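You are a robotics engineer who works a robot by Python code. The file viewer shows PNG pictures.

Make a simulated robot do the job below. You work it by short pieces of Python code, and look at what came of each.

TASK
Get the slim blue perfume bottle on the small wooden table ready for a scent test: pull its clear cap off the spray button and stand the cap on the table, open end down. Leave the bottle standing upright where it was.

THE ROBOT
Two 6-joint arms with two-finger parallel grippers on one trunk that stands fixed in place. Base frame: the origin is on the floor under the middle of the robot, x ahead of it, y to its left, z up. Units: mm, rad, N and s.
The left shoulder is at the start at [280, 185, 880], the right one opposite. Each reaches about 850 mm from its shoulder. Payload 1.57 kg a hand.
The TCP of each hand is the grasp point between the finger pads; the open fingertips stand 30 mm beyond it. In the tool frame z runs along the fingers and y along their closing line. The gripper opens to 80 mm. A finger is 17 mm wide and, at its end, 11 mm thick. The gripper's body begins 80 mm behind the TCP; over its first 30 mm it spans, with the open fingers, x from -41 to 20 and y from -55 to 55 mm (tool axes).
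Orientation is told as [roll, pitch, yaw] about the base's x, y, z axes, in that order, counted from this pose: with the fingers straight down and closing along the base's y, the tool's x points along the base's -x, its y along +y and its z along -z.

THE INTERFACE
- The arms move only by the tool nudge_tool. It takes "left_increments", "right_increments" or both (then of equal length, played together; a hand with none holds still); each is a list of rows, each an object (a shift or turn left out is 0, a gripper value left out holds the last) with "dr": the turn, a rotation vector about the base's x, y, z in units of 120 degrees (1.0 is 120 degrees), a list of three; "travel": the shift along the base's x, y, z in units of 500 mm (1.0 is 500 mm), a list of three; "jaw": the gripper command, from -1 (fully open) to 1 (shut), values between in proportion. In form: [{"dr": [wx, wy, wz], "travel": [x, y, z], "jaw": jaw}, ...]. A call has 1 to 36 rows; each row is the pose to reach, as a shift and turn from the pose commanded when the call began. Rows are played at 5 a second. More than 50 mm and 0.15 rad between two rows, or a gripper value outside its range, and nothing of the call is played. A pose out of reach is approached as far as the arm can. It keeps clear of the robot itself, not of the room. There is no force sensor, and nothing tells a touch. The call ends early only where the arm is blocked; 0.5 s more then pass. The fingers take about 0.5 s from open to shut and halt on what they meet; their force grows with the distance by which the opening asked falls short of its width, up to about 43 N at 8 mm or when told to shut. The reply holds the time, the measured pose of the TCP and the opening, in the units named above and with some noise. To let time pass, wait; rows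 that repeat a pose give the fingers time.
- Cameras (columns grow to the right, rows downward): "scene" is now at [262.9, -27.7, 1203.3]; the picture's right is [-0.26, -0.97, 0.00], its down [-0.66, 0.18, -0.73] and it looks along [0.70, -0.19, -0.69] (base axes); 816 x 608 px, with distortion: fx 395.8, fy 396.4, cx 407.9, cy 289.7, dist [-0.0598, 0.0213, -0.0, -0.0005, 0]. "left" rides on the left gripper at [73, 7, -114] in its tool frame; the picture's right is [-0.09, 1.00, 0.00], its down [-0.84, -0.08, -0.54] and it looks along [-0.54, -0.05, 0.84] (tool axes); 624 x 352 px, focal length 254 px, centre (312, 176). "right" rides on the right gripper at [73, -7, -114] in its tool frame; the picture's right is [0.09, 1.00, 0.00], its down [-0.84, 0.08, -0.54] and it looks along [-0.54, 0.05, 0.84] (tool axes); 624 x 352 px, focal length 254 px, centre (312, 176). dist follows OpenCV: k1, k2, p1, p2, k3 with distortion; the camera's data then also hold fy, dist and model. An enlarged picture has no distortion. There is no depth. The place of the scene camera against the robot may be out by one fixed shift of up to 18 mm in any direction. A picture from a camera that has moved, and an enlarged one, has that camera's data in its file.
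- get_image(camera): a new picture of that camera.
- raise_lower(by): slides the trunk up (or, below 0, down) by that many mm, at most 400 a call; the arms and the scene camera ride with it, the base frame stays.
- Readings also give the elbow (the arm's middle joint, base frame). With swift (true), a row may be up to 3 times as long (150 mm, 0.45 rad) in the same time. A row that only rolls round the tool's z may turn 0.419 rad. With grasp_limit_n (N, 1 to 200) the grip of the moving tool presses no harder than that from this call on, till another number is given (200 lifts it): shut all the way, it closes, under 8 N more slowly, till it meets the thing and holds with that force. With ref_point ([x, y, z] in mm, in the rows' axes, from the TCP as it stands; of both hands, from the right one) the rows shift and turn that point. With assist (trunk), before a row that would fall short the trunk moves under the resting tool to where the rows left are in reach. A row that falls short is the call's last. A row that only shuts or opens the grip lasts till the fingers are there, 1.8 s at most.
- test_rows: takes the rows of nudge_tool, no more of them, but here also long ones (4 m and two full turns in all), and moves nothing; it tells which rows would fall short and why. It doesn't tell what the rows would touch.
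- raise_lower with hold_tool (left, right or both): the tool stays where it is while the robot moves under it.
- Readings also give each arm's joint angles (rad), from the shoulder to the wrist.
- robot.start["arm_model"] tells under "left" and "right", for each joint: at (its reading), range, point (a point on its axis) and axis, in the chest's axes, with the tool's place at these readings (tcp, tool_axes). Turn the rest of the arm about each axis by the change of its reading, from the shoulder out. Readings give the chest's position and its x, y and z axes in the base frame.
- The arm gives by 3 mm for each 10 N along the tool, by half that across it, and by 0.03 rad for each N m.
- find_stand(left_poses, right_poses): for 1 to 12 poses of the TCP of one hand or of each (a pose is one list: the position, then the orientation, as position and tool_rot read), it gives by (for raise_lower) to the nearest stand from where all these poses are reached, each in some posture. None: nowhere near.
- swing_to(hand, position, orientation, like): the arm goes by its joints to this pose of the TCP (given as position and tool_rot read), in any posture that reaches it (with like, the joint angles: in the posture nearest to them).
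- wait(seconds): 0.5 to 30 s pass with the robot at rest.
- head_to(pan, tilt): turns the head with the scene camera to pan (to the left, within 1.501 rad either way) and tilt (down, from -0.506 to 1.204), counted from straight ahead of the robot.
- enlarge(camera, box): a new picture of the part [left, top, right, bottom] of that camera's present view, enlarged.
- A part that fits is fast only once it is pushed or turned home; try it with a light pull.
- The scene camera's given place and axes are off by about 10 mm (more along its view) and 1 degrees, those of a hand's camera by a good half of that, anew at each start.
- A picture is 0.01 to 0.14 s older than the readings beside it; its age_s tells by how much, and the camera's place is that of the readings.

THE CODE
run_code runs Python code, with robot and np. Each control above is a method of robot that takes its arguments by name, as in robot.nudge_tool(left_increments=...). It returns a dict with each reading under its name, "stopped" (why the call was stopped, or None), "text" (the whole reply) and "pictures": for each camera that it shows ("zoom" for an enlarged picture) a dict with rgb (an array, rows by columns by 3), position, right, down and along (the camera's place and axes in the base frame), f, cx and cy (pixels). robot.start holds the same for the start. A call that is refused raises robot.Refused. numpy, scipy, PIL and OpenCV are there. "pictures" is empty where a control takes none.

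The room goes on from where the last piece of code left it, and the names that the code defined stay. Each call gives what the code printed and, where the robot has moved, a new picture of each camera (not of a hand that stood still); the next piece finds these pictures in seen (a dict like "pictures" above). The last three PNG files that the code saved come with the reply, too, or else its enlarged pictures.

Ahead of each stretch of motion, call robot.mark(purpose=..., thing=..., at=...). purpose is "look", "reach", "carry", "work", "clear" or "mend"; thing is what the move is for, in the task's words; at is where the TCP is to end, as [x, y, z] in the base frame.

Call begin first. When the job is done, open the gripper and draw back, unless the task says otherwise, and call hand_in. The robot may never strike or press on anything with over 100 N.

Request:
begin()

```text
The code runs in /workdir/runs/start0.
clock: 0.0
left_position: [509.8, 331.6, 1048.6]
left_tool_rot: [-0.001, 0.001, -0.001]
left_width: 80.0
left_joint angles: [0.567, -0.147, 0.0, 1.621, 0.0, 1.667, -0.567]
left_elbow: [270.8, 179.1, 1207.5]
right_position: [590.7, -148.7, 882.6]
right_tool_rot: [0.001, 0.0, 0.0]
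right_width: 79.9
right_joint angles: [-0.119, 0.005, 0.0, 2.037, 0.0, 1.101, 0.119]
right_elbow: [316.1, -183.3, 1208.0]
trunk travel left (down, up): [-475.0, 515.0]
chest position: [280.2, 0.0, 881.1]
chest axes: [[1.0, 0.0004, -0.0001], [-0.0004, 1.0, 0.0], [0.0001, 0.0, 1.0]]
head pan, tilt: [-0.265, 0.759]
at 0 s; pictures: scene, right, left
```

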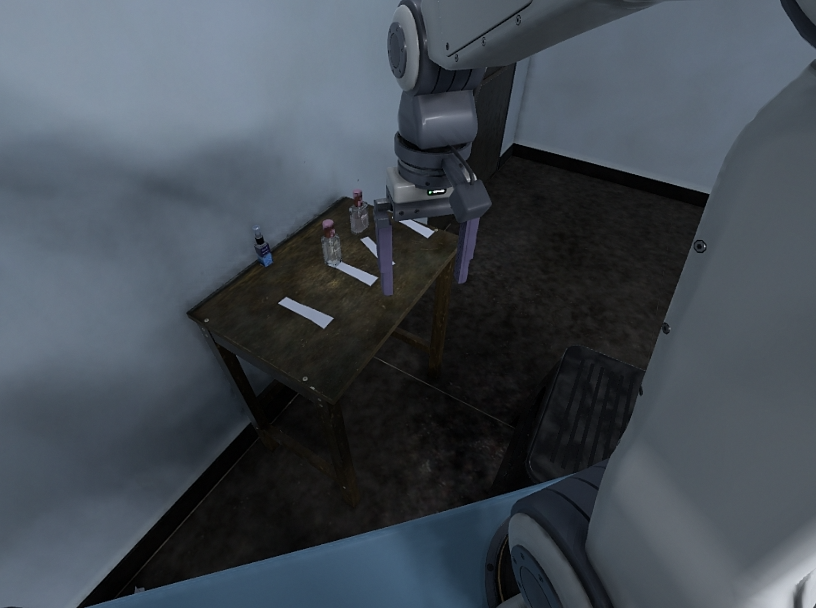

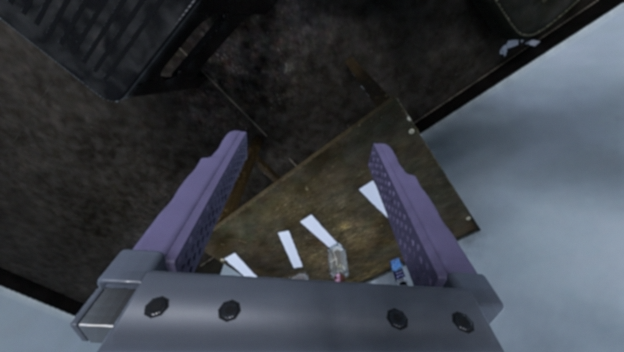

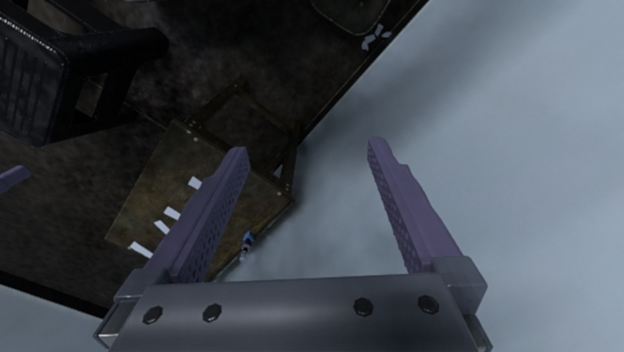

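```python
import json
from PIL import Image
S=robot.start
print(S.keys())
for k,v in S.items():
    if k not in('pictures',): print(k, v if k!='text' else '')
for c,p in S['pictures'].items():
    print(c,{k:(v if k!='rgb' else v.shape) for k,v in p.items()})
z1=robot.enlarge(camera='scene',box=[215,205,315,285])
z2=robot.enlarge(camera='scene',box=[170,160,490,420])
z3=robot.enlarge(camera='left',box=[210,205,290,285])
for z in (z1,z2,z3):
    print({k:(v if k!='rgb' else v.shape) for k,v in z['pictures']['zoom'].items()})
```

```text
dict_keys(['stopped', 'text', 'clock', 'left_position', 'left_tool_rot', 'left_width', 'left_joint angles', 'left_elbow', 'right_position', 'right_tool_rot', 'right_width', 'right_joint angles', 'right_elbow', 'trunk travel left (down, up)', 'chest position', 'chest axes', 'head pan, tilt', 'pictures', 'arm_model'])
stopped None
text 
clock 0.0
left_position [509.8, 331.6, 1048.6]
left_tool_rot [-0.001, 0.001, -0.001]
left_width 80.0
left_joint angles [0.567, -0.147, 0.0, 1.621, 0.0, 1.667, -0.567]
left_elbow [270.8, 179.1, 1207.5]
right_position [590.7, -148.7, 882.6]
right_tool_rot [0.001, 0.0, 0.0]
right_width 79.9
right_joint angles [-0.119, 0.005, 0.0, 2.037, 0.0, 1.101, 0.119]
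right_elbow [316.1, -183.3, 1208.0]
trunk travel left (down, up) [-475.0, 515.0]
chest position [280.2, 0.0, 881.1]
chest axes [[1.0, 0.0004, -0.0001], [-0.0004, 1.0, 0.0], [0.0001, 0.0, 1.0]]
head pan, tilt [-0.265, 0.759]
arm_model {'left': {'at': [0.56793, -0.14731, 0.0, 1.62211, -0.00017, 1.66661, -0.56741], 'range': [[-1.95477, 1.95477], [-0.31416, 2.70526], [0.0, 0.0], [0.03491, 2.56563], [-2.86234, 2.86234], [-2.00713, 2.00713], [-3.00197, 3.00197]], 'point': [[-0.1, 185.0, -99.9], [-0.1, 185.0, 0.1], [-12.3, 177.2, 97.6], [-11.1, 177.9, 330.4], [64.3, 226.0, 374.6], [230.5, 332.1, 393.6], [230.5, 332.1, 323.6]], 'axis': [[-0.0001, 0.0, 1.0], [-0.5378, 0.843, 0.0], [0.0, 0.0, 0.0], [-0.5378, 0.843, 0.0], [-0.8392, -0.5354, -0.0958], [-0.5378, 0.843, 0.0001], [0.0, -0.0001, 1.0]], 'slides': [False, False, False, False, False, False, False], 'tcp': [230.5, 332.1, 168.6], 'tool_axes': [[-1.0, -0.0004, 0.0], [-0.0004, 1.0, 0.0001], [0.0, 0.0001, -1.0]]}, 'right': {'at': [-0.11851, 0.00454, 0.0, 2.03662, -0.00017, 1.1006, 0.11798], 'range': [[-1.95477, 1.95477], [-0.31416, 2.70526], [0.0, 0.0], [0.03491, 2.56563], [-2.86234, 2.86234], [-2.00713, 2.00713], [-3.00197, 3.00197]], 'point': [[-0.1, -185.0, -99.9], [-0.1, -185.0, 0.1], [0.4, -185.0, 98.7], [36.6, -180.6, 328.6], [135.1, -168.9, 317.9], [310.5, -148.0, 228.2], [310.5, -148.0, 158.2]], 'axis': [[0.0001, 0.0, -1.0], [-0.1182, 0.993, 0.0], [0.0, 0.0, 0.0], [-0.1182, 0.993, 0.0], [0.8852, 0.1054, -0.453], [-0.1182, 0.993, -0.0001], [0.0, -0.0001, -1.0]], 'slides': [False, False, False, False, False, False, False], 'tcp': [310.5, -148.1, 3.2], 'tool_axes': [[-1.0, -0.0005, 0.0], [-0.0005, 1.0, -0.0001], [0.0, -0.0001, -1.0]]}}
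scene {'position': array([ 262.9,  -27.7, 1203.3]), 'right': array([-0.2612, -0.9653,  0.    ]), 'down': array([-0.6644,  0.1798, -0.7255]), 'along': array([ 0.7003, -0.1895, -0.6883]), 'f': 395.8, 'cx': 407.9, 'cy': 289.7, 'fy': 396.4, 'dist': array([-0.0598,  0.0213, -0.    , -0.0005,  0.    ]), 'model': 'radial', 'age_s': 0.092, 'rgb': (608, 816, 3)}
right {'position': array([ 519.4, -153.7,  997.8]), 'right': array([-9.390e-02,  9.956e-01, -7.000e-04]), 'down': array([0.8369, 0.0793, 0.5415]), 'along': array([ 0.5391,  0.0502, -0.8407]), 'f': 253.9, 'cx': 312.0, 'cy': 176.0, 'age_s': 0.087, 'rgb': (352, 624, 3)}
left {'position': array([ 437.5,  338.8, 1163. ]), 'right': array([9.080e-02, 9.958e-01, 4.000e-04]), 'down': array([ 0.837 , -0.0766,  0.5418]), 'along': array([ 0.5396, -0.0489, -0.8404]), 'f': 253.9, 'cx': 312.0, 'cy': 176.0, 'age_s': 0.102, 'rgb': (352, 624, 3)}
{'position': array([ 262.9,  -27.7, 1203.3]), 'right': array([-0.2612, -0.9653,  0.    ]), 'down': array([-0.6644,  0.1798, -0.7255]), 'along': array([ 0.7003, -0.1895, -0.6883]), 'f': 2951.6, 'cx': 1485.7, 'cy': 640.3, 'age_s': 0.092, 'rgb': (606, 816, 3)}
{'position': array([ 262.9,  -27.7, 1203.3]), 'right': array([-0.2612, -0.9653,  0.    ]), 'down': array([-0.6644,  0.1798, -0.7255]), 'along': array([ 0.7003, -0.1895, -0.6883]), 'f': 901.7, 'cx': 590.9, 'cy': 302.0, 'age_s': 0.092, 'rgb': (606, 816, 3)}
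{'position': array([ 437.5,  338.8, 1163. ]), 'right': array([9.080e-02, 9.958e-01, 4.000e-04]), 'down': array([ 0.837 , -0.0766,  0.5418]), 'along': array([ 0.5396, -0.0489, -0.8404]), 'f': 1117.3, 'cx': 584.8, 'cy': -127.6, 'age_s': 0.102, 'rgb': (352, 624, 3)}
at 0 s; pictures: 002_zoom.png, 003_zoom.png, 004_zoom.png
```

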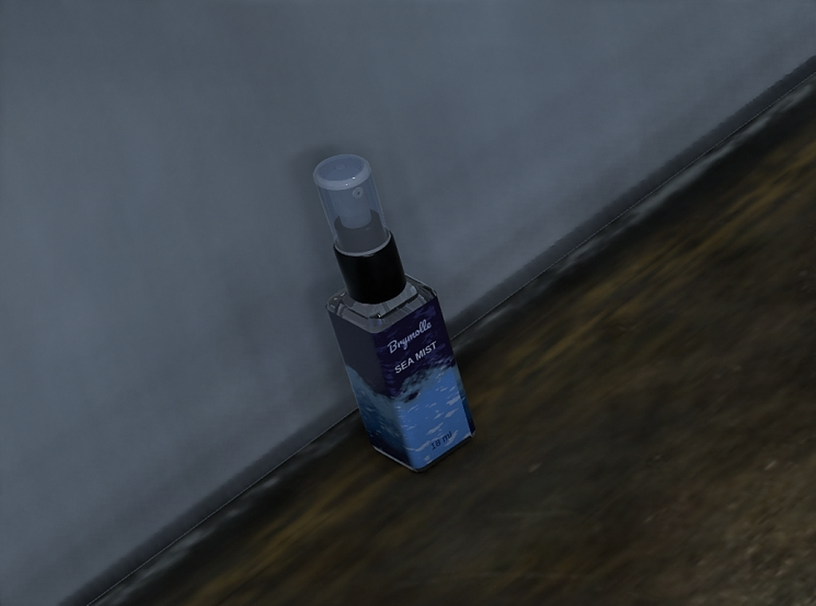

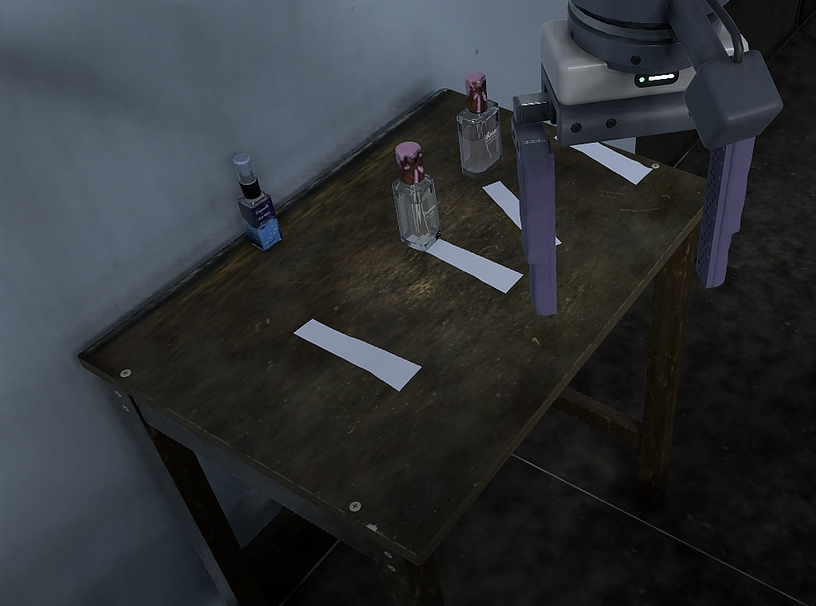

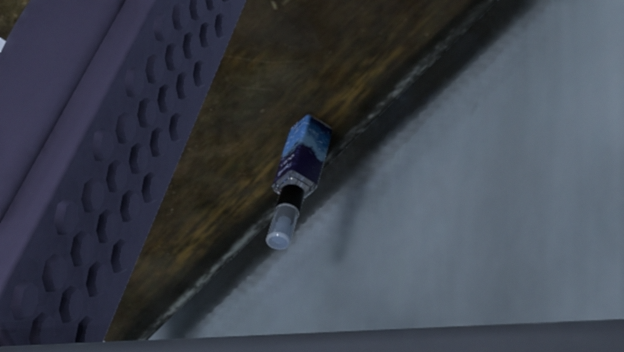

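```python
import cv2
def ray(p,u,v):
    if 'dist' in p and p.get('dist') is not None:
        K=np.array([[p['f'],0,p['cx']],[0,p.get('fy',p['f']),p['cy']],[0,0,1]])
        x,y=cv2.undistortPoints(np.array([[[u,v]]],float),K,np.array(p['dist'],float))[0,0]
    else:
        x=(u-p['cx'])/p['f'];y=(v-p['cy'])/p['f']
    d=np.array(p['along'])+x*np.array(p['right'])+y*np.array(p['down'])
    return np.array(p['position'],float),d/np.linalg.norm(d)
def tri(*rs):
    A=np.zeros((3,3));b=np.zeros(3)
    for o,d in rs:
        M=np.eye(3)-np.outer(d,d);A+=M;b+=M@o
    X=np.linalg.solve(A,b)
    return X,[round(float(np.linalg.norm(np.cross(X-o,d))),1) for o,d in rs]
def onz(r,z):
    o,d=r;return o+d*(z-o[2])/d[2]
def proj(p,X):
    v=np.array(X,float)-p['position'];z=v@p['along']
    x=v@p['right']/z;y=v@p['down']/z
    if p.get('dist') is not None:
        k1,k2,p1,p2,k3=p['dist'];r2=x*x+y*y;s=1+k1*r2+k2*r2*r2
        x,y=x*s+2*p1*x*y+p2*(r2+2*x*x),y*s+p1*(r2+2*y*y)+2*p2*x*y
    return np.array([p['cx']+p['f']*x,p['cy']+p.get('fy',p['f'])*y])
def Z(cam,box):
    return robot.enlarge(camera=cam,box=box)['pictures']['zoom']
def show(p,name,gain=1.0,gamma=1.0):
    im=(np.clip((p['rgb']/255.*gain),0,1)**gamma*255).astype(np.uint8)
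    Image.fromarray(im).save(name)
np.set_printoptions(precision=1,suppress=True)
s1=z1['pictures']['zoom'];s2=z2['pictures']['zoom'];l1=z3['pictures']['zoom']
print('cap top',tri(ray(s1,342,168),ray(l1,278,241)))
r1=Z('right',[360,230,440,290]); r2=Z('right',[190,80,500,290]); l2=Z('left',[90,100,320,290])
show(r1,'a.png',1.2,.7);show(r2,'b.png',1.2,.7);show(l2,'c.png',1.2,.7)
```

```text
cap top (array([977. , 101.1, 733.3]), [17.4, 17.4])
at 0 s; pictures: a.png, b.png, c.png
```

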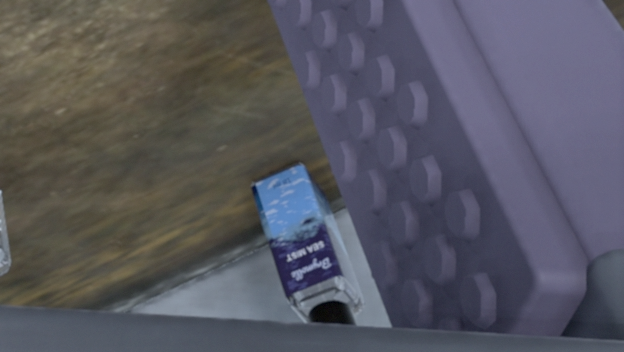

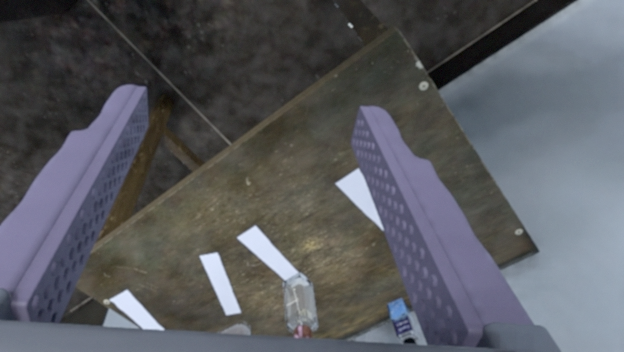

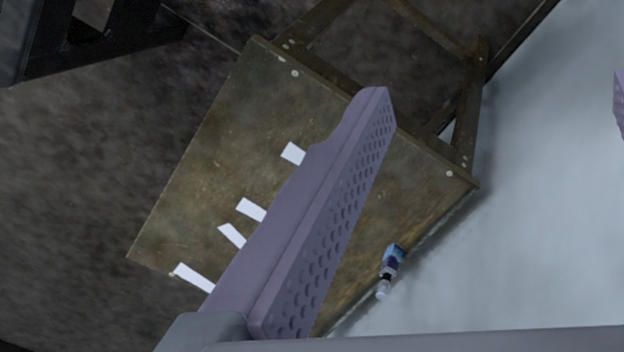

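```python
pts={'A':dict(s=(s2,355,507),r=(r2,423.5,86),l=(l2,294.5,73)),
'B':dict(s=(s2,125,373),r=(r2,519,232),l=(l2,449.5,173.5)),
'C':dict(s=(s2,655.5,166),r=(r2,107,302),l=(l2,172,274)),
'p1a':dict(s=(s2,401,390),l=(l2,291,142)),
'p1b':dict(s=(s2,421,368),r=(r2,335,183),l=(l2,280,154)),
'p2a':dict(s=(s2,507,293),r=(r2,255,225),l=(l2,243,197)),
'p2b':dict(s=(s2,522,275),r=(r2,237,238),l=(l2,235,208)),
'p4a':dict(s=(s2,637,184),r=(r2,127,290),l=(l2,180,262)),
'cap':dict(s=(s1,342,168),l=(l1,278,241)),
'base':dict(s=(s1,418,472),r=(r1,303,164)),
}
for k,v in pts.items():
    print(k,tri(*[ray(*x) for x in v.values()]), tri(*[ray(*v[c]) for c in v if c!='s']) if 'l' in v and 'r' in v else '')
g=Z('scene',[360,170,500,310]); show(g,'a.png',1.3,.7)
show(Z('scene',[180,180,480,420]),'b.png',1.6,.7)
show(Z('scene',[0,0,816,608]),'c.png',1.6,.7)
```

```text
A (array([674.8,  36.1, 607.2]), [17.6, 12.0, 8.5]) (array([672.8,  31.2, 591.7]), [0.6, 0.6])
B (array([852.2, 212.4, 612.5]), [23.4, 14.8, 10.3]) (array([852.4, 209.5, 595. ]), [0.2, 0.2])
C (array([1031.4, -313.3,  608.3]), [20.9, 7.9, 14.5]) (array([1034.6, -319.6,  591.8]), [4.2, 4.2])
p1a (array([771.9,   0.3, 625.1]), [13.3, 13.3]) 
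p1b (array([799. , -29.6, 608.8]), [19.9, 11.6, 11.5]) (array([799.5, -35.1, 591.2]), [2.3, 2.3])
p2a (array([ 871.8, -117.1,  608.7]), [20.3, 10.6, 12.1]) (array([ 873.6, -122.4,  590.8]), [2.0, 2.0])
p2b (array([ 891.5, -136.8,  610.8]), [20.0, 10.2, 12.7]) (array([ 894.2, -143.3,  592.8]), [3.1, 3.1])
p4a (array([1001.5, -282.7,  610.4]), [21.1, 8.4, 14.3]) (array([1004.8, -289. ,  593.3]), [3.9, 3.9])
cap (array([977. , 101.1, 733.3]), [17.4, 17.4]) 
base (array([1007.9,  104.7,  602.2]), [17.9, 17.9])
at 0 s; pictures: a.png, b.png, c.png
```

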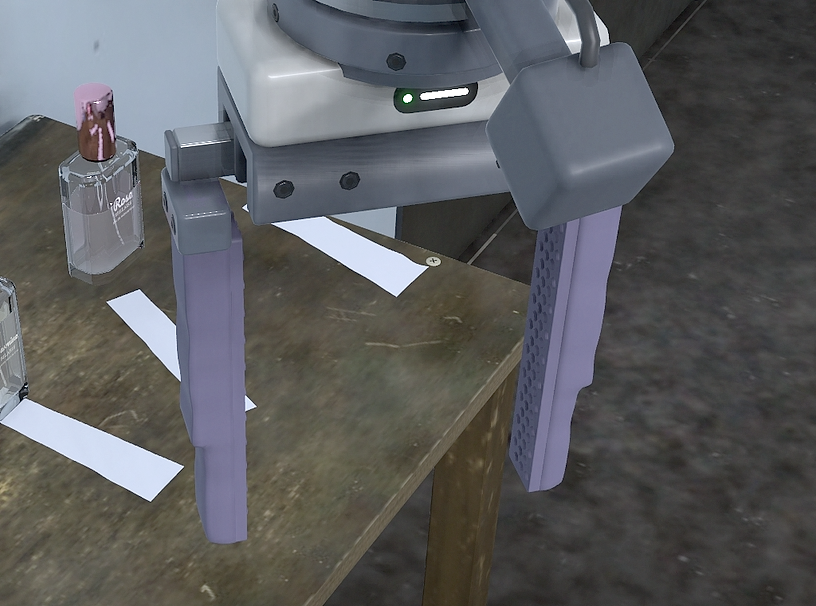

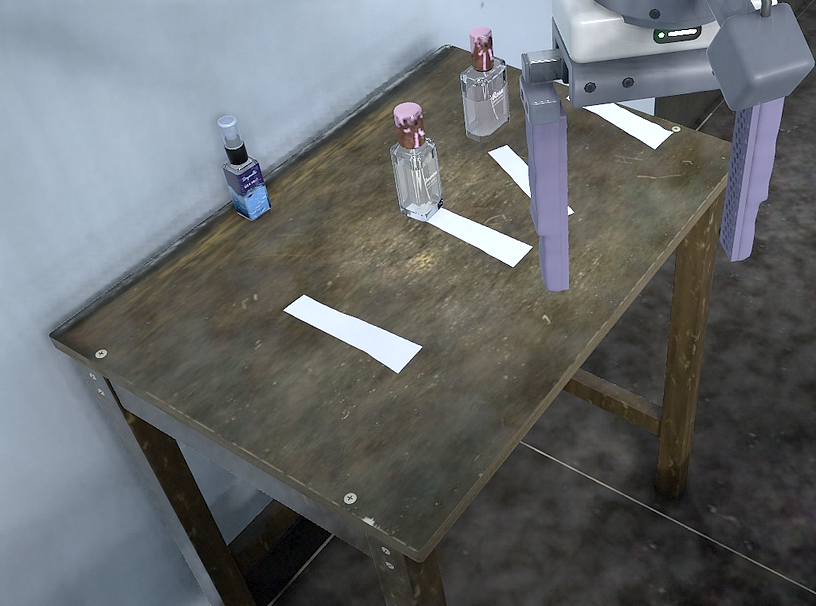

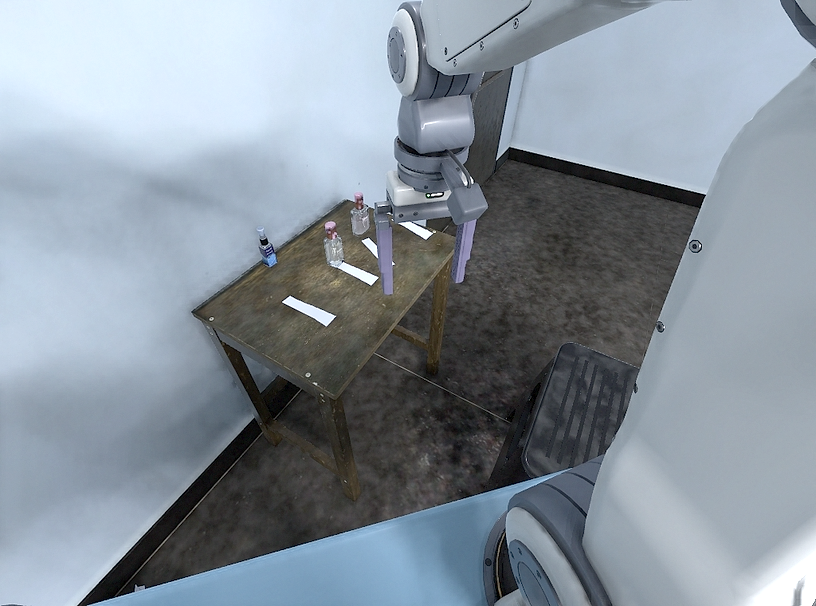

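```python
from scipy.optimize import least_squares
from scipy.spatial.transform import Rotation as Rot
def corr(p,c):
    # c: 6-vector in camera frame: shift mm, rot rad
    R=np.array([p['right'],p['down'],p['along']]).T
    u,_,vt=np.linalg.svd(R);R=u@vt
    R2=R@Rot.from_rotvec(c[3:]).as_matrix()
    q=dict(p);q['position']=np.array(p['position'])+R@c[:3]
    q['right'],q['down'],q['along']=R2.T
    return q
fixed=[('s',g,246,540,[582.2,-108.7,852.6]),('s',g,529,491,[582.2,-188.7,852.6])]
names=list(pts)
X0=np.array([tri(*[ray(*x) for x in pts[k].values()])[0] for k in names])
tablepts=['A','B','C','p1a','p1b','p2a','p2b','p4a','base']
def res(x):
    cs={'s':x[:6],'l':x[6:12],'r':x[12:18]};zt=x[18];X=x[19:].reshape(-1,3);r=[]
    r+=list(x[:3]/np.array([12,12,15]))+list(x[3:6]/0.012)
    for c in 'lr': r+=list(cs[c][:3]/4)+list(cs[c][3:]/0.007)
    for k,P in zip(names,X):
        for c,(p,u,v) in pts[k].items():
            r+=list((proj(corr(p,cs[c]),P)-[u,v])/p['f']/0.0015)
        if k in tablepts: r.append((P[2]-zt)/1.0)
    for c,p,u,v,P in fixed:
        r+=list((proj(corr(p,cs[c]),P)-[u,v])/p['f']/0.004)
    return np.array(r)
sol=least_squares(res,np.r_[np.zeros(18),595,X0.ravel()],x_scale=np.r_[([5]*3+[.01]*3)*3,5,np.ones(X0.size)*5])
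x=sol.x;print(sol.cost)
with np.printoptions(precision=4): print(x[:18].reshape(3,6),x[18])
CS={'scene':x[:6],'left':x[6:12],'right':x[12:18]};zt=x[18]
for k,P in zip(names,x[19:].reshape(-1,3)):print(k,P)
sc=lambda p:corr(p,CS['scene'])
for n,(u,v) in dict(wallcorner=(79,356),frontcorner=(418,561),farwall=(445,89),farfront=(710,180),bot2=(421,243),bot3=(482,168),p1c=(294,333),p1d=(312,319)).items(): print(n,onz(ray(sc(s2),u,v),zt))
for n,(u,v) in dict(bl=(371,446),bf=(418,472),br=(476,434),e1=(90,604),e2=(816,75),w1=(62,604),w2=(816,55)).items(): print(n,onz(ray(sc(s1),u,v),zt))
```

```text
10.467731396121419
[[10.1589 16.2356 22.1904 -0.0112  0.0036 -0.0134]
 [-0.1784  0.456  -2.3248 -0.0018 -0.0042 -0.0046]
 [ 0.2166 -0.4115  0.9638  0.0009 -0.0019  0.0061]] 596.1686912193596
A [672.1  28.6 596.4]
B [853.1 206.6 596.4]
C [1032.4 -321.4  595.9]
p1a [778.7 -15.5 595.4]
p1b [798.  -37.2 596.2]
p2a [ 871.2 -124.4  596. ]
p2b [ 892.9 -145.   596.6]
p4a [1003.9 -291.5  596.3]
cap [1000.3   89.4  696.6]
base [987.6  93.1 596.4]
wallcorner [883.8 247.3 596.2]
frontcorner [615.5 -11.3 596.2]
farwall [1244.3 -120.5  596.2]
farfront [ 992.6 -370.4  596.2]
bot2 [963.  -56.5 596.2]
bot3 [1072.6 -136.3  596.2]
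p1c [867.1  67.7 596.2]
p1d [881.1  51.6 596.2]
bl [1003.8  105.9  596.2]
bf [988.2  92.3 596.2]
br [1002.    75.3  596.2]
e1 [951.7 182.2 596.2]
e2 [1173.   -42.9  596.2]
w1 [953.6 189.9 596.2]
w2 [1185.6  -44.2  596.2]
at 0 s; pictures: none, as the robot has not moved
```

```python
w1=Z('scene',[60,380,320,608]); show(w1,'a.png',1.6,.7)
w2=Z('left',[260,0,460,220]); show(w2,'b.png',1.6,.7)
w3=Z('right',[400,0,624,150]); show(w3,'c.png',1.6,.7)
```

```text
at 0 s; pictures: a.png, b.png, c.png
```

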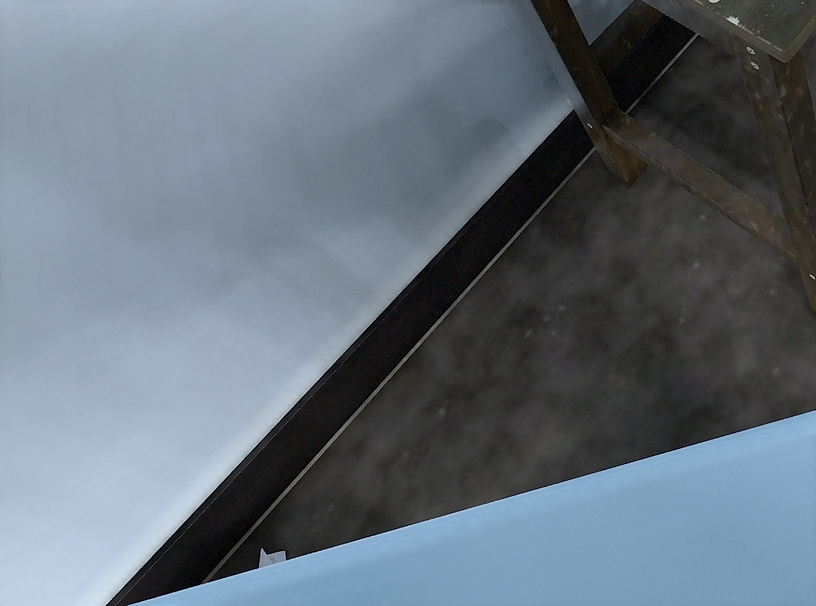

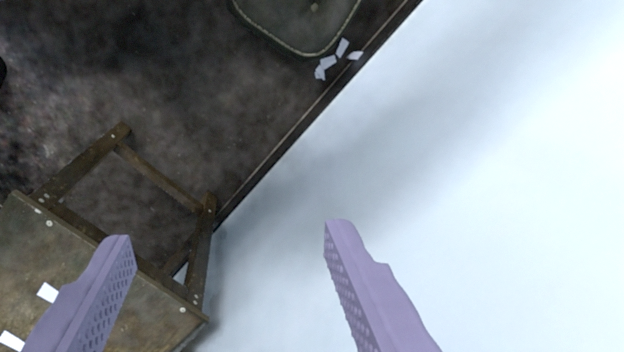

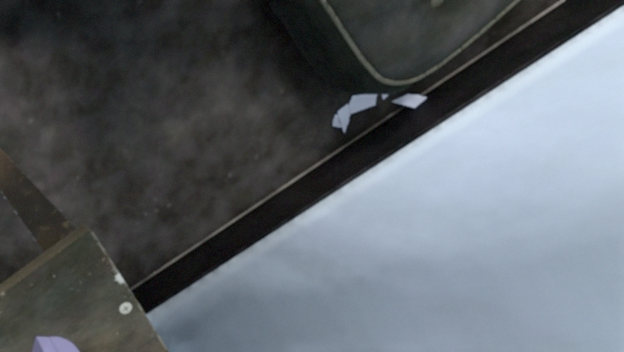

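```python
lc=lambda p:corr(p,CS['left']); rc=lambda p:corr(p,CS['right'])
def plane(p,a,b):
    o,d1=ray(p,*a);_,d2=ray(p,*b);n=np.cross(d1,d2);n/=np.linalg.norm(n);return n,n@o
nw=np.array([.714,.700,0])
pl=plane(lc(w2),(423,0),(214,232))
for p,ab in ((sc(w1),[(106,604),(574,110)]),(rc(w3),[(624,5),(147,313)])):
    for a in ab:
        o,d=ray(p,*a);X=o+d*(pl[1]-pl[0]@o)/(pl[0]@d);print('wall/skirt top',X,X@nw)
for p,ab in ((sc(w1),[(203,583),(594,149)]),(rc(w3),[(563,1),(133,290)]),(lc(w2),[(406,0),(218,214)])):
    for a in ab:
        X=onz(ray(p,*a),0);print('floor line',X,X@nw)
# bottle heights (scene zoom s1): intersect with the vertical through the axis
B=np.array([1002.,90.5])
def hgt(p,u,v,xy):
    o,d=ray(p,u,v);t=((xy-o[:2])@d[:2])/(d[:2]@d[:2]);X=o+t*d;return X,np.linalg.norm(X[:2]-xy),t
for n,(u,v) in dict(top=(342,168),capbot=(362,241),collarbot=(377,288)).items(): print(n,hgt(sc(s1),u,v,B))
print('cap dia',58/2951.6*880,'collar',62/2951.6*895)
k1=Z('scene',[245,220,280,272]); show(k1,'a.png',1.6,.7)
k2=Z('scene',[380,80,500,230]); show(k2,'b.png',1.6,.7)
k3=Z('scene',[310,180,380,275]); show(k3,'c.png',1.6,.7)
```

```text
wall/skirt top [557.2 624.3  84.6] 834.8615137155692
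wall/skirt top [922.8 258.7  76.3] 840.0064185498777
wall/skirt top [410.9 774.4  77.9] 835.4666539305838
wall/skirt top [877.7 306.3  70.9] 841.0622169718803
floor line [574.2 595.7   0. ] 826.9602221298215
floor line [910.1 254.8   0. ] 828.1675090540497
floor line [404.9 765.8   0. ] 825.1281606964166
floor line [865.  303.2   0. ] 829.7965616975671
floor line [435.2 735.9   0. ] 825.8543281946504
floor line [935.2 234.2  -0. ] 831.6343428490504
top (array([1002.1,   89.7,  695.4]), np.float64(0.8530997946210954), np.float64(889.4233030787564))
capbot (array([1002. ,   90.3,  670.6]), np.float64(0.16044754683690235), np.float64(903.0622319180727))
collarbot (array([1002. ,   90.3,  654. ]), np.float64(0.25369622645532913), np.float64(912.5050779004988))
cap dia 17.292316031982654 collar 18.799972896056378
at 0 s; pictures: a.png, b.png, c.png
```

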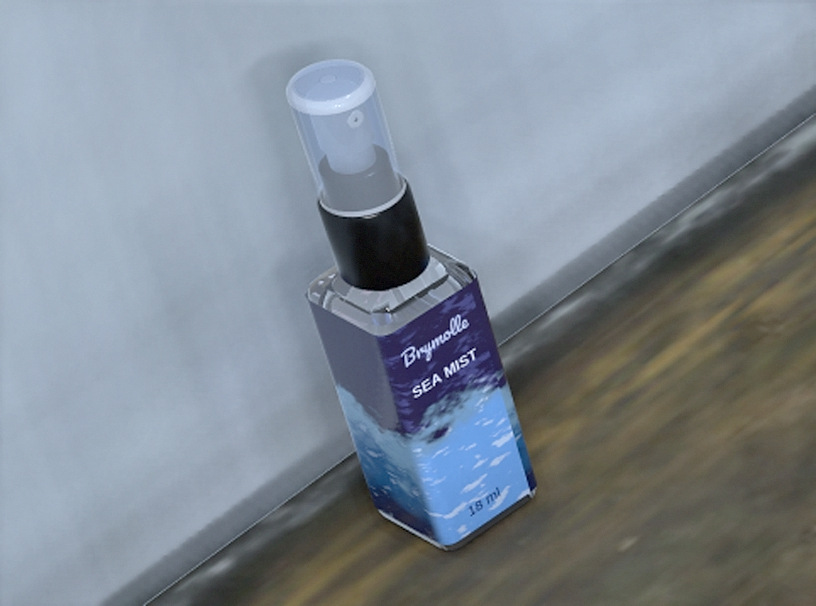

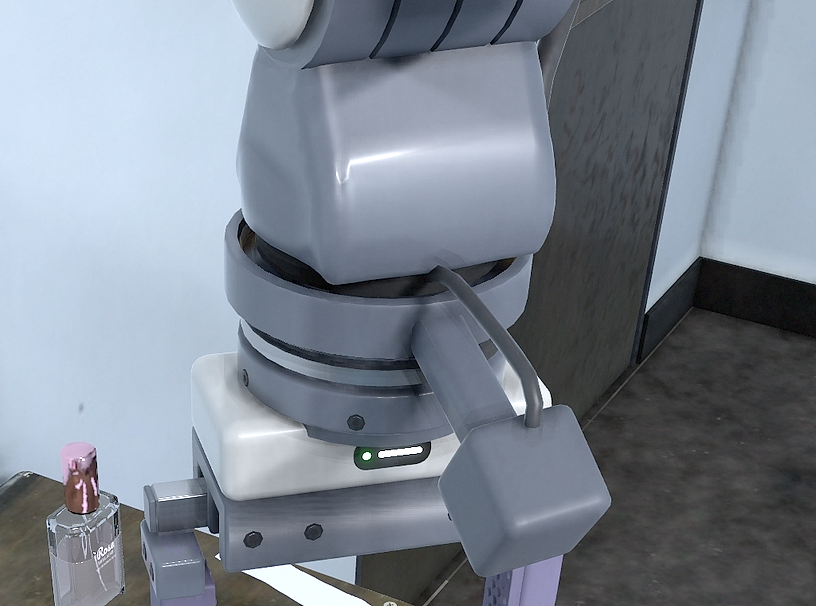

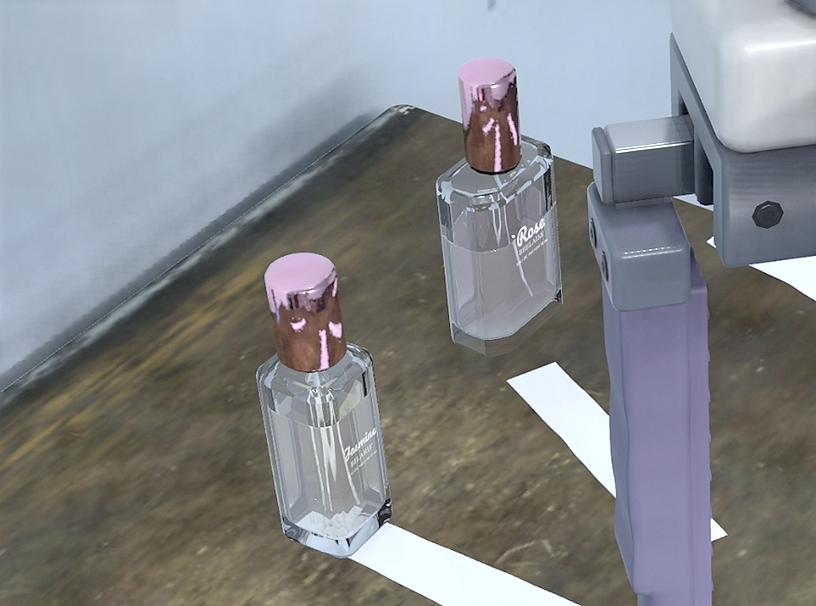

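```python
for n,(u,v) in dict(l=(307,298),f=(382,337),r=(478,277)).items(): print(n,onz(ray(sc(k1),u,v),649))
for n,(u,v) in dict(l=(379,513),f=(449,550),r=(537,496)).items(): print(n,onz(ray(sc(k1),u,v),zt+1))
for n,(u,v) in dict(l=(285,543),f=(347,559),r=(392,522)).items(): print('jasmine',n,onz(ray(sc(k3),u,v),zt))
print('jasmine top',hgt(sc(k3),300,272,np.array([966.,-52])))
AM=S['arm_model']; chest=np.array([280.2,0,881.1])
def fk(h,q,ch=None):
    ch=chest if ch is None else ch
    m=AM[h];R=np.eye(3);t=np.zeros(3);P=[]
    for i in range(7):
        a=np.array(m['axis'][i]);p=np.array(m['point'][i]);P.append(R@p+t+ch)
        if np.linalg.norm(a)<.5: continue
        Ri=Rot.from_rotvec(a/np.linalg.norm(a)*(q[i]-m['at'][i])).as_matrix()
        t=t+R@(p-Ri@p);R=R@Ri
    return R@np.array(m['tcp'])+t+ch,R@np.array(m['tool_axes']).T,np.array(P)
R0=np.diag([-1.,1,-1])
def Rtool(yaw,pitch):
    # fingers point along yaw, pitch below horizontal (90 = straight down); camera side low
    return Rot.from_euler('z',yaw,degrees=True).as_matrix()@Rot.from_euler('y',-(90-pitch),degrees=True).as_matrix()@R0
def rpy(R): return Rot.from_matrix(R@R0.T).as_euler('xyz')
def Rof(r): return Rot.from_euler('xyz',r).as_matrix()@R0
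def ik(h,p,R,q0,ch=None):
    idx=[0,1,3,4,5,6];rg=np.array(AM[h]['range'])[idx]
    def f(v):
        q=np.zeros(7);q[idx]=v;a,b,_=fk(h,q,ch)
        return np.r_[a-p,200*Rot.from_matrix(b@R.T).as_rotvec()]
    s=least_squares(f,np.clip(np.array(q0)[idx],rg[:,0]+1e-4,rg[:,1]-1e-4),bounds=(rg[:,0],rg[:,1]));q=np.zeros(7);q[idx]=s.x
    return q,np.linalg.norm(s.fun)
np.set_printoptions(precision=2,suppress=True)
for h,yaw,pit,z in (('right',40,35,628),('right',40,40,628),('left',-15,45,686),('left',-20,40,686),('left',-15,40,686)):
    R=Rtool(yaw,pit);p=np.r_[B,z]-R[:,2]*16
    q,e=ik(h,p,R,AM[h]['at']);print(h,yaw,pit,p,q,round(e,2),fk(h,q)[2][[3,5]].round())
print(robot.find_stand(right_poses=[list(np.r_[B,628]-Rtool(40,37)[:,2]*16)+list(rpy(Rtool(40,37)))],left_poses=[list(np.r_[B,686]-Rtool(-18,42)[:,2]*18)+list(rpy(Rtool(-18,42))),list(np.r_[915,125,611]-Rtool(-18,42)[:,2]*18)+list(rpy(Rtool(-18,42)))]))
```

```text
l [1002.5  105.3  649. ]
f [987.2  91.8 649. ]
r [1001.5   74.6  649. ]
l [1001.6  104.9  597.2]
f [987.1  91.9 597.2]
r [999.5  75.2 597.2]
jasmine l [962.9 -38.3 596.2]
jasmine f [949.  -58.5 596.2]
jasmine r [965.3 -76.6 596.2]
jasmine top (array([965.8, -58. , 705.7]), np.float64(6.005244766836982), np.float64(844.3740707353323))
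right 40 35 [991.96  82.08 637.18] [-0.25  1.4   0.    0.78 -1.72 -0.36  1.46] 0.0 [[ 599. -102.  903.]
 [ 851.  -36.  766.]]
right 40 40 [992.61  82.62 638.28] [-0.26  1.42  0.    0.67  0.98  0.4  -1.23] 0.0 [[599. -99. 896.]
 [861. -28. 783.]]
left -15 45 [991.07  93.43 697.31] [-0.09  1.08  0.    1.14  0.71  0.19 -0.83] 0.0 [[ 585.  157. 1005.]
 [ 837.  135.  856.]]
left -20 40 [990.48  94.69 696.28] [-0.06  1.08  0.    1.21  1.56  0.22 -1.75] 0.0 [[ 586.  167. 1005.]
 [ 829.  154.  841.]]
left -15 40 [990.16  93.67 696.28] [-0.09  1.07  0.    1.23  1.75  0.14 -1.86] 0.0 [[ 584.  159. 1009.]
 [ 824.  138.  841.]]
{'stopped': None, 'text': 'by: None', 'by': None, 'pictures': {}}
at 0 s; pictures: scene
```

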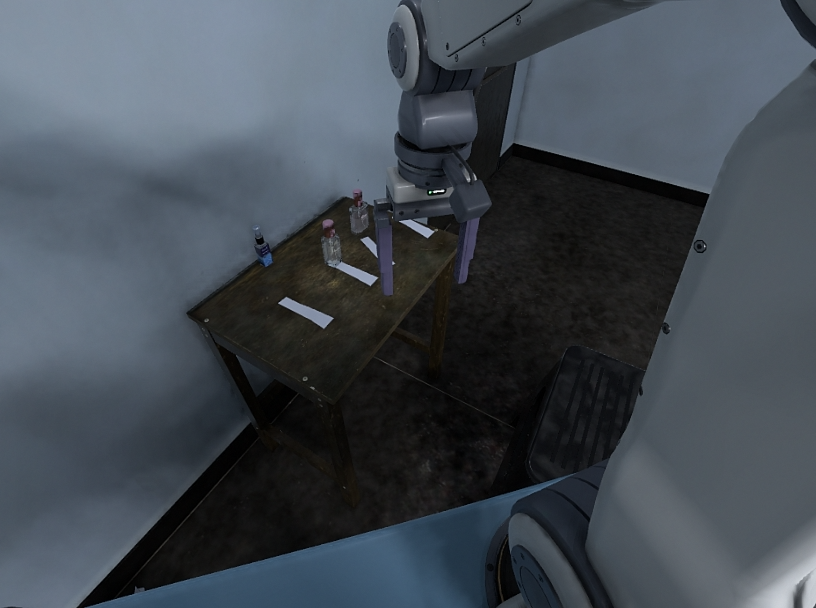

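```python
def pose(p,R): return [float(v) for v in list(p)+list(rpy(R))]
def rowsfrom(p0,Rs,poses,jaws=None):
    out=[]
    for i,(p,R) in enumerate(poses):
        r={'travel':[float(v) for v in (np.array(p)-p0)/500],'dr':[float(v) for v in Rot.from_matrix(R@Rs.T).as_rotvec()/np.radians(120)]}
        if jaws is not None and jaws[i] is not None: r['jaw']=float(jaws[i])
        out.append(r)
    return out
Rr=Rtool(40,37);pr=np.r_[B,628]-Rr[:,2]*16
Rl=Rtool(-18,42);pl_=np.r_[B,686]-Rl[:,2]*18;pp=np.r_[915,125,611]-Rl[:,2]*18
print(pose(pr,Rr))
print('r',robot.find_stand(right_poses=[pose(pr,Rr)])['text'])
print('l',robot.find_stand(left_poses=[pose(pl_,Rl)])['text'])
print('lp',robot.find_stand(left_poses=[pose(pp,Rl)])['text'])
print(robot.test_rows(right_increments=rowsfrom(np.array(S['right_position']),R0,[(pr,Rr)]))['text'])
print(robot.test_rows(left_increments=rowsfrom(np.array(S['left_position']),R0,[(pl_,Rl),(pp,Rl)]))['text'])
```

```text
[992.2113552872125, 82.28635183177457, 637.6290403704328, 5.551115123125783e-17, -0.9250245035569945, 0.6981317007977319]
r by: None
l by: 0.0
lp by: 0.0
every row is in reach
every row is in reach
at 0 s; pictures: scene
```

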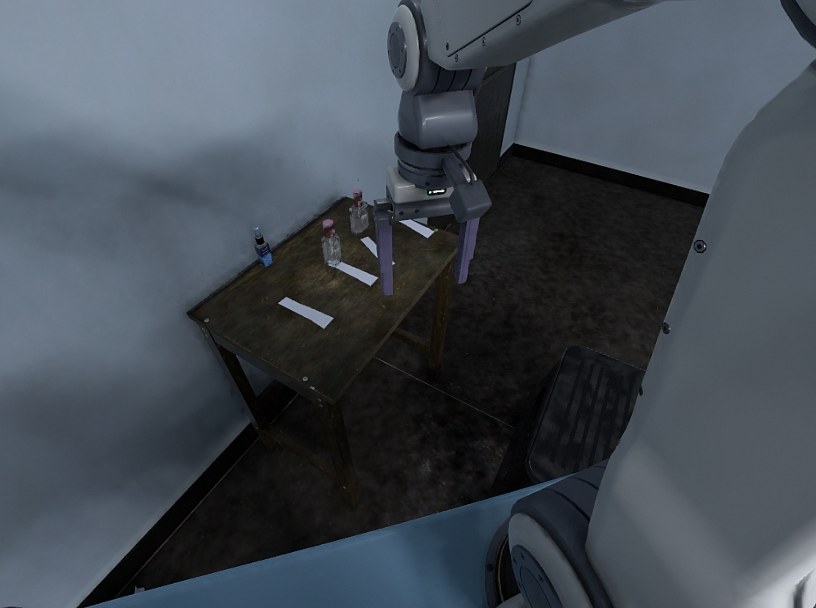

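```python
from scipy.spatial.transform import Slerp
from scipy.spatial import cKDTree
def box(x0,x1,y0,y1,z0,z1,s=5):
    g=[np.linspace(a,b,max(2,int(abs(b-a)/s)+1)) for a,b in((x0,x1),(y0,y1),(z0,z1))]
    return np.array(np.meshgrid(*g)).reshape(3,-1).T
def cyl(r,z0,z1):
    return np.array([[r*np.cos(a),r*np.sin(a),z] for a in np.linspace(0,6.28,36) for z in np.arange(z0,z1+1,6)])
def hand(h,w):
    s=1 if h=='left' else -1;hw=max(44,w/2+15)
    return np.vstack([box(-8.5,8.5,w/2,w/2+11,0,30),box(-8.5,8.5,-w/2-11,-w/2,0,30),box(-11,11,w/2,w/2+15,-80,0),box(-11,11,-w/2-15,-w/2,-80,0),
      box(-41,20,-hw,hw,-110,-80),box(-41,30,-42,42,-125,-110),cyl(40,-260,-125),box(62,99,s*7-15,s*7+15,-143,-106),box(35,70,s*7-10,s*7+10,-155,-125)])
def clear(h,p,R,w):
    P=hand(h,w)@R.T+p
    wall=(840-P@nw).min();tab=P[:,2].min()-zt
    dj=np.hypot(np.maximum(np.hypot(P[:,0]-965,P[:,1]+58)-22,0),np.maximum(P[:,2]-706,0)).min()
    return P,wall,tab,dj
def ease(n):
    t=np.arange(1,n+1)/n;return t*t*(3-2*t)
def seg(p0,Ra,p1,Rb,ss):
    sl=Slerp([0,1],Rot.from_matrix([Ra,Rb]));return [(p0+(p1-p0)*s,sl(min(1,s)).as_matrix()) for s in ss]
B=np.array([1001.5,90.])
Rr=Rtool(40,35);pr=np.r_[B,629]-Rr[:,2]*14
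Rl=Rtool(-18,54);pl_=np.r_[B,688]-Rl[:,2]*22
pr0=pr-Rr[:,2]*65;pl0=pl_-Rl[:,2]*70
n=19
PR=seg(np.array(S['right_position']),R0,pr0,Rr,ease(n));PL=seg(np.array(S['left_position']),R0,pl0,Rl,ease(n))
qr=AM['right']['at'];ql=AM['left']['at']
allR=PR+[(pr,Rr)]*4;allL=PL+[(pl0,Rl),(pl_,Rl),(pl_+[0,0,35],Rl),(np.r_[915,125,613]-Rl[:,2]*22,Rl)]
for (a,Ra),(b,Rb) in zip(allR,allL):
    qr,e1=ik('right',a,Ra,qr);ql,e2=ik('left',b,Rb,ql)
    A=clear('right',a,Ra,50);Bq=clear('left',b,Rb,40)
    print(qr[[0,1,3,4,5,6]],ql[[0,1,3,4,5,6]],round(e1+e2,1),np.round(A[1:]),np.round(Bq[1:]),round(cKDTree(A[0]).query(Bq[0])[0].min()))
RR=rowsfrom(np.array(S['right_position']),R0,PR,[-1+0.75*s for s in ease(n)])
RL=rowsfrom(np.array(S['left_position']),R0,PL,[-1+1.0*s for s in ease(n)])
print(robot.test_rows(right_increments=RR,left_increments=RL)['text'])
print(robot.test_rows(right_increments=rowsfrom(np.array(S['right_position']),R0,allR),left_increments=rowsfrom(np.array(S['left_position']),R0,allL))['text'])
```

```text
[-0.12  0.01  2.04  0.    1.08  0.11] [ 0.56 -0.15  1.64  0.    1.65 -0.56] 0.0 [460. 255. 374.] [183. 420. 629.] 395
[-0.13  0.03  2.04  0.01  1.04  0.1 ] [ 0.53 -0.14  1.65  0.01  1.62 -0.54] 0.0 [452. 249. 364.] [180. 413. 616.] 387
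[-0.14  0.06  2.04  0.02  0.99  0.08] [ 0.49 -0.13  1.68  0.03  1.56 -0.51] 0.0 [441. 241. 349.] [175. 403. 595.] 374
[-0.15  0.09  2.03  0.03  0.91  0.06] [ 0.44 -0.11  1.7   0.04  1.49 -0.48] 0.0 [426. 231. 328.] [169. 389. 569.] 358
[-0.16  0.14  2.02  0.05  0.82  0.02] [ 0.38 -0.08  1.73  0.06  1.4  -0.44] 0.0 [408. 218. 304.] [162. 372. 537.] 339
[-0.17  0.2   2.01  0.09  0.71 -0.04] [ 0.32 -0.04  1.75  0.08  1.3  -0.41] 0.0 [388. 204. 274.] [154. 353. 500.] 314
[-0.19  0.26  1.99  0.14  0.6  -0.11] [ 0.26  0.02  1.77  0.09  1.18 -0.38] 0.0 [366. 189. 240.] [145. 333. 460.] 284
[-0.2   0.34  1.96  0.21  0.49 -0.22] [ 0.21  0.09  1.77  0.11  1.07 -0.37] 0.0 [336. 173. 204.] [135. 311. 418.] 251
[-0.2   0.42  1.92  0.34  0.39 -0.39] [ 0.15  0.16  1.76  0.13  0.95 -0.36] 0.0 [305. 157. 167.] [125. 289. 375.] 219
[-0.21  0.51  1.88  0.56  0.3  -0.64] [ 0.11  0.25  1.73  0.15  0.84 -0.36] 0.0 [274. 141. 131.] [115. 266. 332.] 187
[-0.21  0.6   1.81  0.89  0.25 -1.01] [ 0.07  0.34  1.69  0.18  0.74 -0.37] 0.0 [243. 125.  97.] [105. 244. 290.] 157
[-0.21  0.69  1.74  1.26  0.24 -1.43] [ 0.04  0.44  1.64  0.21  0.66 -0.39] 0.0 [213. 111.  69.] [ 95. 223. 251.] 129
[-0.21  0.78  1.65  1.56  0.26 -1.76] [ 0.01  0.53  1.57  0.23  0.59 -0.41] 0.0 [186.  97.  50.] [ 86. 203. 214.] 105
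[-0.21  0.87  1.56  1.73  0.3  -1.97] [-0.02  0.62  1.5   0.26  0.53 -0.44] 0.0 [160.  85.  43.] [ 76. 185. 183.] 83
[-0.21  0.96  1.47  1.82  0.34 -2.09] [-0.04  0.7   1.42  0.29  0.49 -0.46] 0.0 [138.  75.  38.] [ 67. 169. 156.] 65
[-0.21  1.03  1.38  1.86  0.37 -2.15] [-0.05  0.78  1.35  0.31  0.47 -0.48] 0.0 [120.  66.  34.] [ 59. 156. 136.] 53
[-0.21  1.09  1.3   1.87  0.39 -2.17] [-0.06  0.83  1.28  0.33  0.45 -0.5 ] 0.0 [106.  59.  31.] [ 53. 146. 122.] 46
[-0.21  1.13  1.25  1.87  0.41 -2.18] [-0.07  0.87  1.24  0.34  0.45 -0.5 ] 0.0 [97. 55. 29.] [ 49. 139. 115.] 43
[-0.21  1.14  1.23  1.86  0.41 -2.18] [-0.07  0.88  1.22  0.34  0.45 -0.51] 0.0 [94. 54. 26.] [ 48. 137. 112.] 42
[-0.26  1.4   0.77  1.41  0.36 -1.67] [-0.07  0.88  1.22  0.34  0.45 -0.51] 0.0 [41. 17. 25.] [ 48. 137. 112.] 16
[-0.26  1.4   0.77  1.41  0.36 -1.67] [-0.09  1.12  0.94  0.29  0.49 -0.44] 0.0 [41. 17. 25.] [29. 80. 96.] 5
[-0.26  1.4   0.77  1.41  0.36 -1.67] [-0.09  1.07  0.92  0.26  0.55 -0.41] 0.0 [41. 17. 25.] [ 29. 115. 100.] 22
[-0.26  1.4   0.77  1.41  0.36 -1.67] [-0.03  1.01  1.5   1.44  0.17 -1.67] 0.0 [41. 17. 25.] [ 66.   5. 136.] 36
every row is in reach
every row is in reach
at 0 s; pictures: scene
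```

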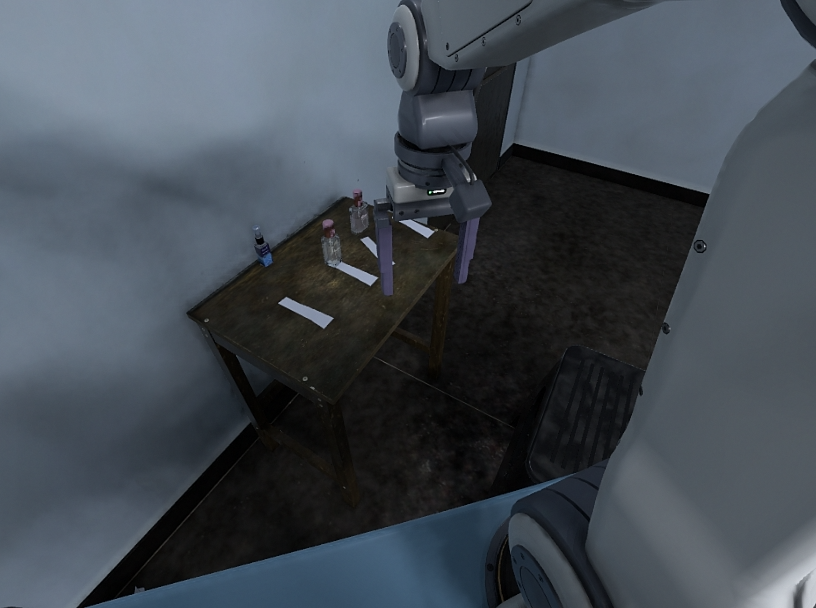

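```python
for rp,rz,rd in ((35,629,14),(33,628,18),(32,629,18)):
  for ly,lp in ((-18,54),(-24,54),(-28,54),(-24,48),(-28,60),(-24,62),(-30,50)):
    Rr=Rtool(40,rp);pr=np.r_[B,rz]-Rr[:,2]*rd
    Rl=Rtool(ly,lp);pl_=np.r_[B,688]-Rl[:,2]*22
    A=clear('right',pr,Rr,24);Bq=clear('left',pl_,Rl,36)
    d,i=cKDTree(A[0]).query(Bq[0]);j=d.argmin()
    print(rp,rz,rd,'|',ly,lp,np.round(A[1:]),np.round(Bq[1:]),round(d[j]),hand('left',36)[j].round(),hand('right',24)[i[j]].round(),ik('left',pl_,Rl,AM['left']['at'])[0][5].round(2),ik('left',np.r_[915,125,613]-Rl[:,2]*22,Rl,AM['left']['at'])[0][5].round(2))
```

```text
35 629 14 | -18 54 [42. 17. 25.] [31. 80. 98.] 7 [ 11. -33. -25.] [-41.  13. -80.] 0.49 0.17
35 629 14 | -24 54 [42. 17. 25.] [31. 80. 99.] 8 [ 11. -33. -25.] [-41.  18. -80.] 0.55 0.25
35 629 14 | -28 54 [42. 17. 25.] [ 28.  80. 100.] 10 [ 11. -33. -25.] [-41.  23. -80.] 0.6 0.3
35 629 14 | -24 48 [42. 17. 25.] [ 31.  80. 100.] 6 [ 11. -33. -30.] [-41.  23. -80.] 0.38 0.31
35 629 14 | -28 60 [42. 17. 25.] [25. 81. 99.] 12 [ 11. -33. -20.] [-41.  18. -80.] 0.83 0.36
35 629 14 | -24 62 [42. 17. 25.] [25. 81. 98.] 11 [ 11. -33. -20.] [-41.  13. -80.] 0.89 0.36
35 629 14 | -30 50 [42. 17. 25.] [29. 80. 99.] 9 [ 11. -33. -30.] [-41.  28. -80.] 0.52 0.35
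33 628 18 | -18 54 [46. 16. 24.] [31. 80. 98.] 13 [ 11. -33. -25.] [-41.  13. -80.] 0.49 0.17
33 628 18 | -24 54 [46. 16. 24.] [31. 80. 99.] 15 [ 11. -33. -25.] [-41.  18. -80.] 0.55 0.25
33 628 18 | -28 54 [46. 16. 24.] [ 28.  80. 100.] 15 [  8. -29.  30.] [-11. -12. -30.] 0.6 0.3
33 628 18 | -24 48 [46. 16. 24.] [ 31.  80. 100.] 12 [ 11. -33. -30.] [-41.  23. -80.] 0.38 0.31
33 628 18 | -28 60 [46. 16. 24.] [25. 81. 99.] 15 [  8. -29.  30.] [-11. -12. -30.] 0.83 0.36
33 628 18 | -24 62 [46. 16. 24.] [25. 81. 98.] 15 [  8. -29.  30.] [-11. -12. -30.] 0.89 0.36
33 628 18 | -30 50 [46. 16. 24.] [29. 80. 99.] 15 [  8. -29.  30.] [-11. -12. -30.] 0.52 0.35
32 629 18 | -18 54 [46. 15. 24.] [31. 80. 98.] 15 [ 11. -33. -25.] [-41.  13. -80.] 0.49 0.17
32 629 18 | -24 54 [46. 15. 24.] [31. 80. 99.] 15 [  8. -29.  30.] [-11. -12. -30.] 0.55 0.25
32 629 18 | -28 54 [46. 15. 24.] [ 28.  80. 100.] 15 [  8. -29.  30.] [-11. -12. -30.] 0.6 0.3
32 629 18 | -24 48 [46. 15. 24.] [ 31.  80. 100.] 13 [ 11. -33. -30.] [-41.  23. -80.] 0.38 0.31
32 629 18 | -28 60 [46. 15. 24.] [25. 81. 99.] 15 [  8. -29.  30.] [-11. -12. -30.] 0.83 0.36
32 629 18 | -24 62 [46. 15. 24.] [25. 81. 98.] 15 [  8. -29.  30.] [-11. -12. -30.] 0.89 0.36
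32 629 18 | -30 50 [46. 15. 24.] [29. 80. 99.] 15 [  8. -29.  30.] [-11. -12. -30.] 0.52 0.35
at 0 s; pictures: none, as the robot has not moved
```

```python
RY,RP,LY,LP=40,33,-26,56
Rr=Rtool(RY,RP);pr=np.r_[B,628]-Rr[:,2]*18
Rl=Rtool(LY,LP);pl_=np.r_[B,688]-Rl[:,2]*22
pr0=pr-Rr[:,2]*55;pl0=pl_-Rl[:,2]*65
n=20;ss=ease(n)
p0r=np.array(S['right_position']);p0l=np.array(S['left_position'])
PR=[(p0r+(pr0-p0r)*s,Rtool(RY*(1-(1-s)**1.6),90+(RP-90)*s**1.15)) for s in ss]
PL=[(p0l+(pl0-p0l)*s,Rtool(LY*s,90+(LP-90)*s)) for s in ss]
def steps(P,p0,Ra):
    P=[(p0,Ra)]+P
    return max(np.linalg.norm(b[0]-a[0]) for a,b in zip(P,P[1:])),max(Rot.from_matrix(b[1]@a[1].T).magnitude() for a,b in zip(P,P[1:]))
print(steps(PR,p0r,R0),steps(PL,p0l,R0))
qr=AM['right']['at'];ql=AM['left']['at'];worst=[]
for (a,Ra),(b,Rb) in zip(PR,PL):
    qr,e1=ik('right',a,Ra,qr);ql,e2=ik('left',b,Rb,ql)
    A=clear('right',a,Ra,55);Bq=clear('left',b,Rb,45)
    worst.append(list(A[1:])+list(Bq[1:])+[cKDTree(A[0]).query(Bq[0])[0].min(),qr[5],ql[5]])
worst=np.min(worst,0);print(worst)
RR=rowsfrom(p0r,R0,PR,[-1+0.8*s for s in ss]);RL=rowsfrom(p0l,R0,PL,[-1+1.1*s for s in ss])
t=robot.test_rows(right_increments=RR,left_increments=RL)['text'];print(t)
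if 'every row is in reach' in t and worst[:7].min()>18:
    robot.mark(purpose='reach',thing='slim blue perfume bottle (right hand) and its clear cap (left hand)',at=[float(v) for v in pr0])
    o=robot.nudge_tool(right_increments=RR,left_increments=RL);print(o['text'])
    cmd={'right':(pr0,Rr),'left':(pl0,Rl)}
    print(pr0,rpy(Rr),pl0,rpy(Rl))
```

```text
(np.float64(34.926689612550184), 0.0954348984030672) (np.float64(43.097638795257375), 0.05583906790094587)
[ 90.29  46.29  24.61  38.68 134.33 112.06  48.72   0.25   0.6 ]
every row is in reach
clock: 4.7
left_position: [957.4, 109.8, 760.4]
left_tool_rot: [0.001, -0.59, -0.453]
left_width: 36.0
left_joint angles: [-0.037, 0.946, 0.0, 1.077, 0.403, 0.607, -0.689]
left_elbow: [569.3, 174.8, 1040.1]
right_position: [953.1, 50.3, 667.8]
right_tool_rot: [0.003, -0.992, 0.694]
right_width: 47.9
right_joint angles: [-0.216, 1.159, 0.0, 1.223, 1.965, 0.433, -2.278]
right_elbow: [586.8, -117.8, 977.7]
left joints allow a turn about the tool's z of: [2.269, -3.665]
right joints allow a turn about the tool's z of: [5.236, -0.698]
trunk travel left (down, up): [-475.0, 515.0]
chest position: [280.2, -0.1, 881.1]
chest axes: [[1.0, 0.0, -0.0001], [0.0, 1.0, 0.0], [0.0001, 0.0, 1.0]]
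head pan, tilt: [-0.265, 0.759]
[954.6   50.65 667.76] [-0.   -0.99  0.7 ] [957.77 111.33 760.13] [-0.   -0.59 -0.45]
at 5 s; pictures: scene, right, left
```

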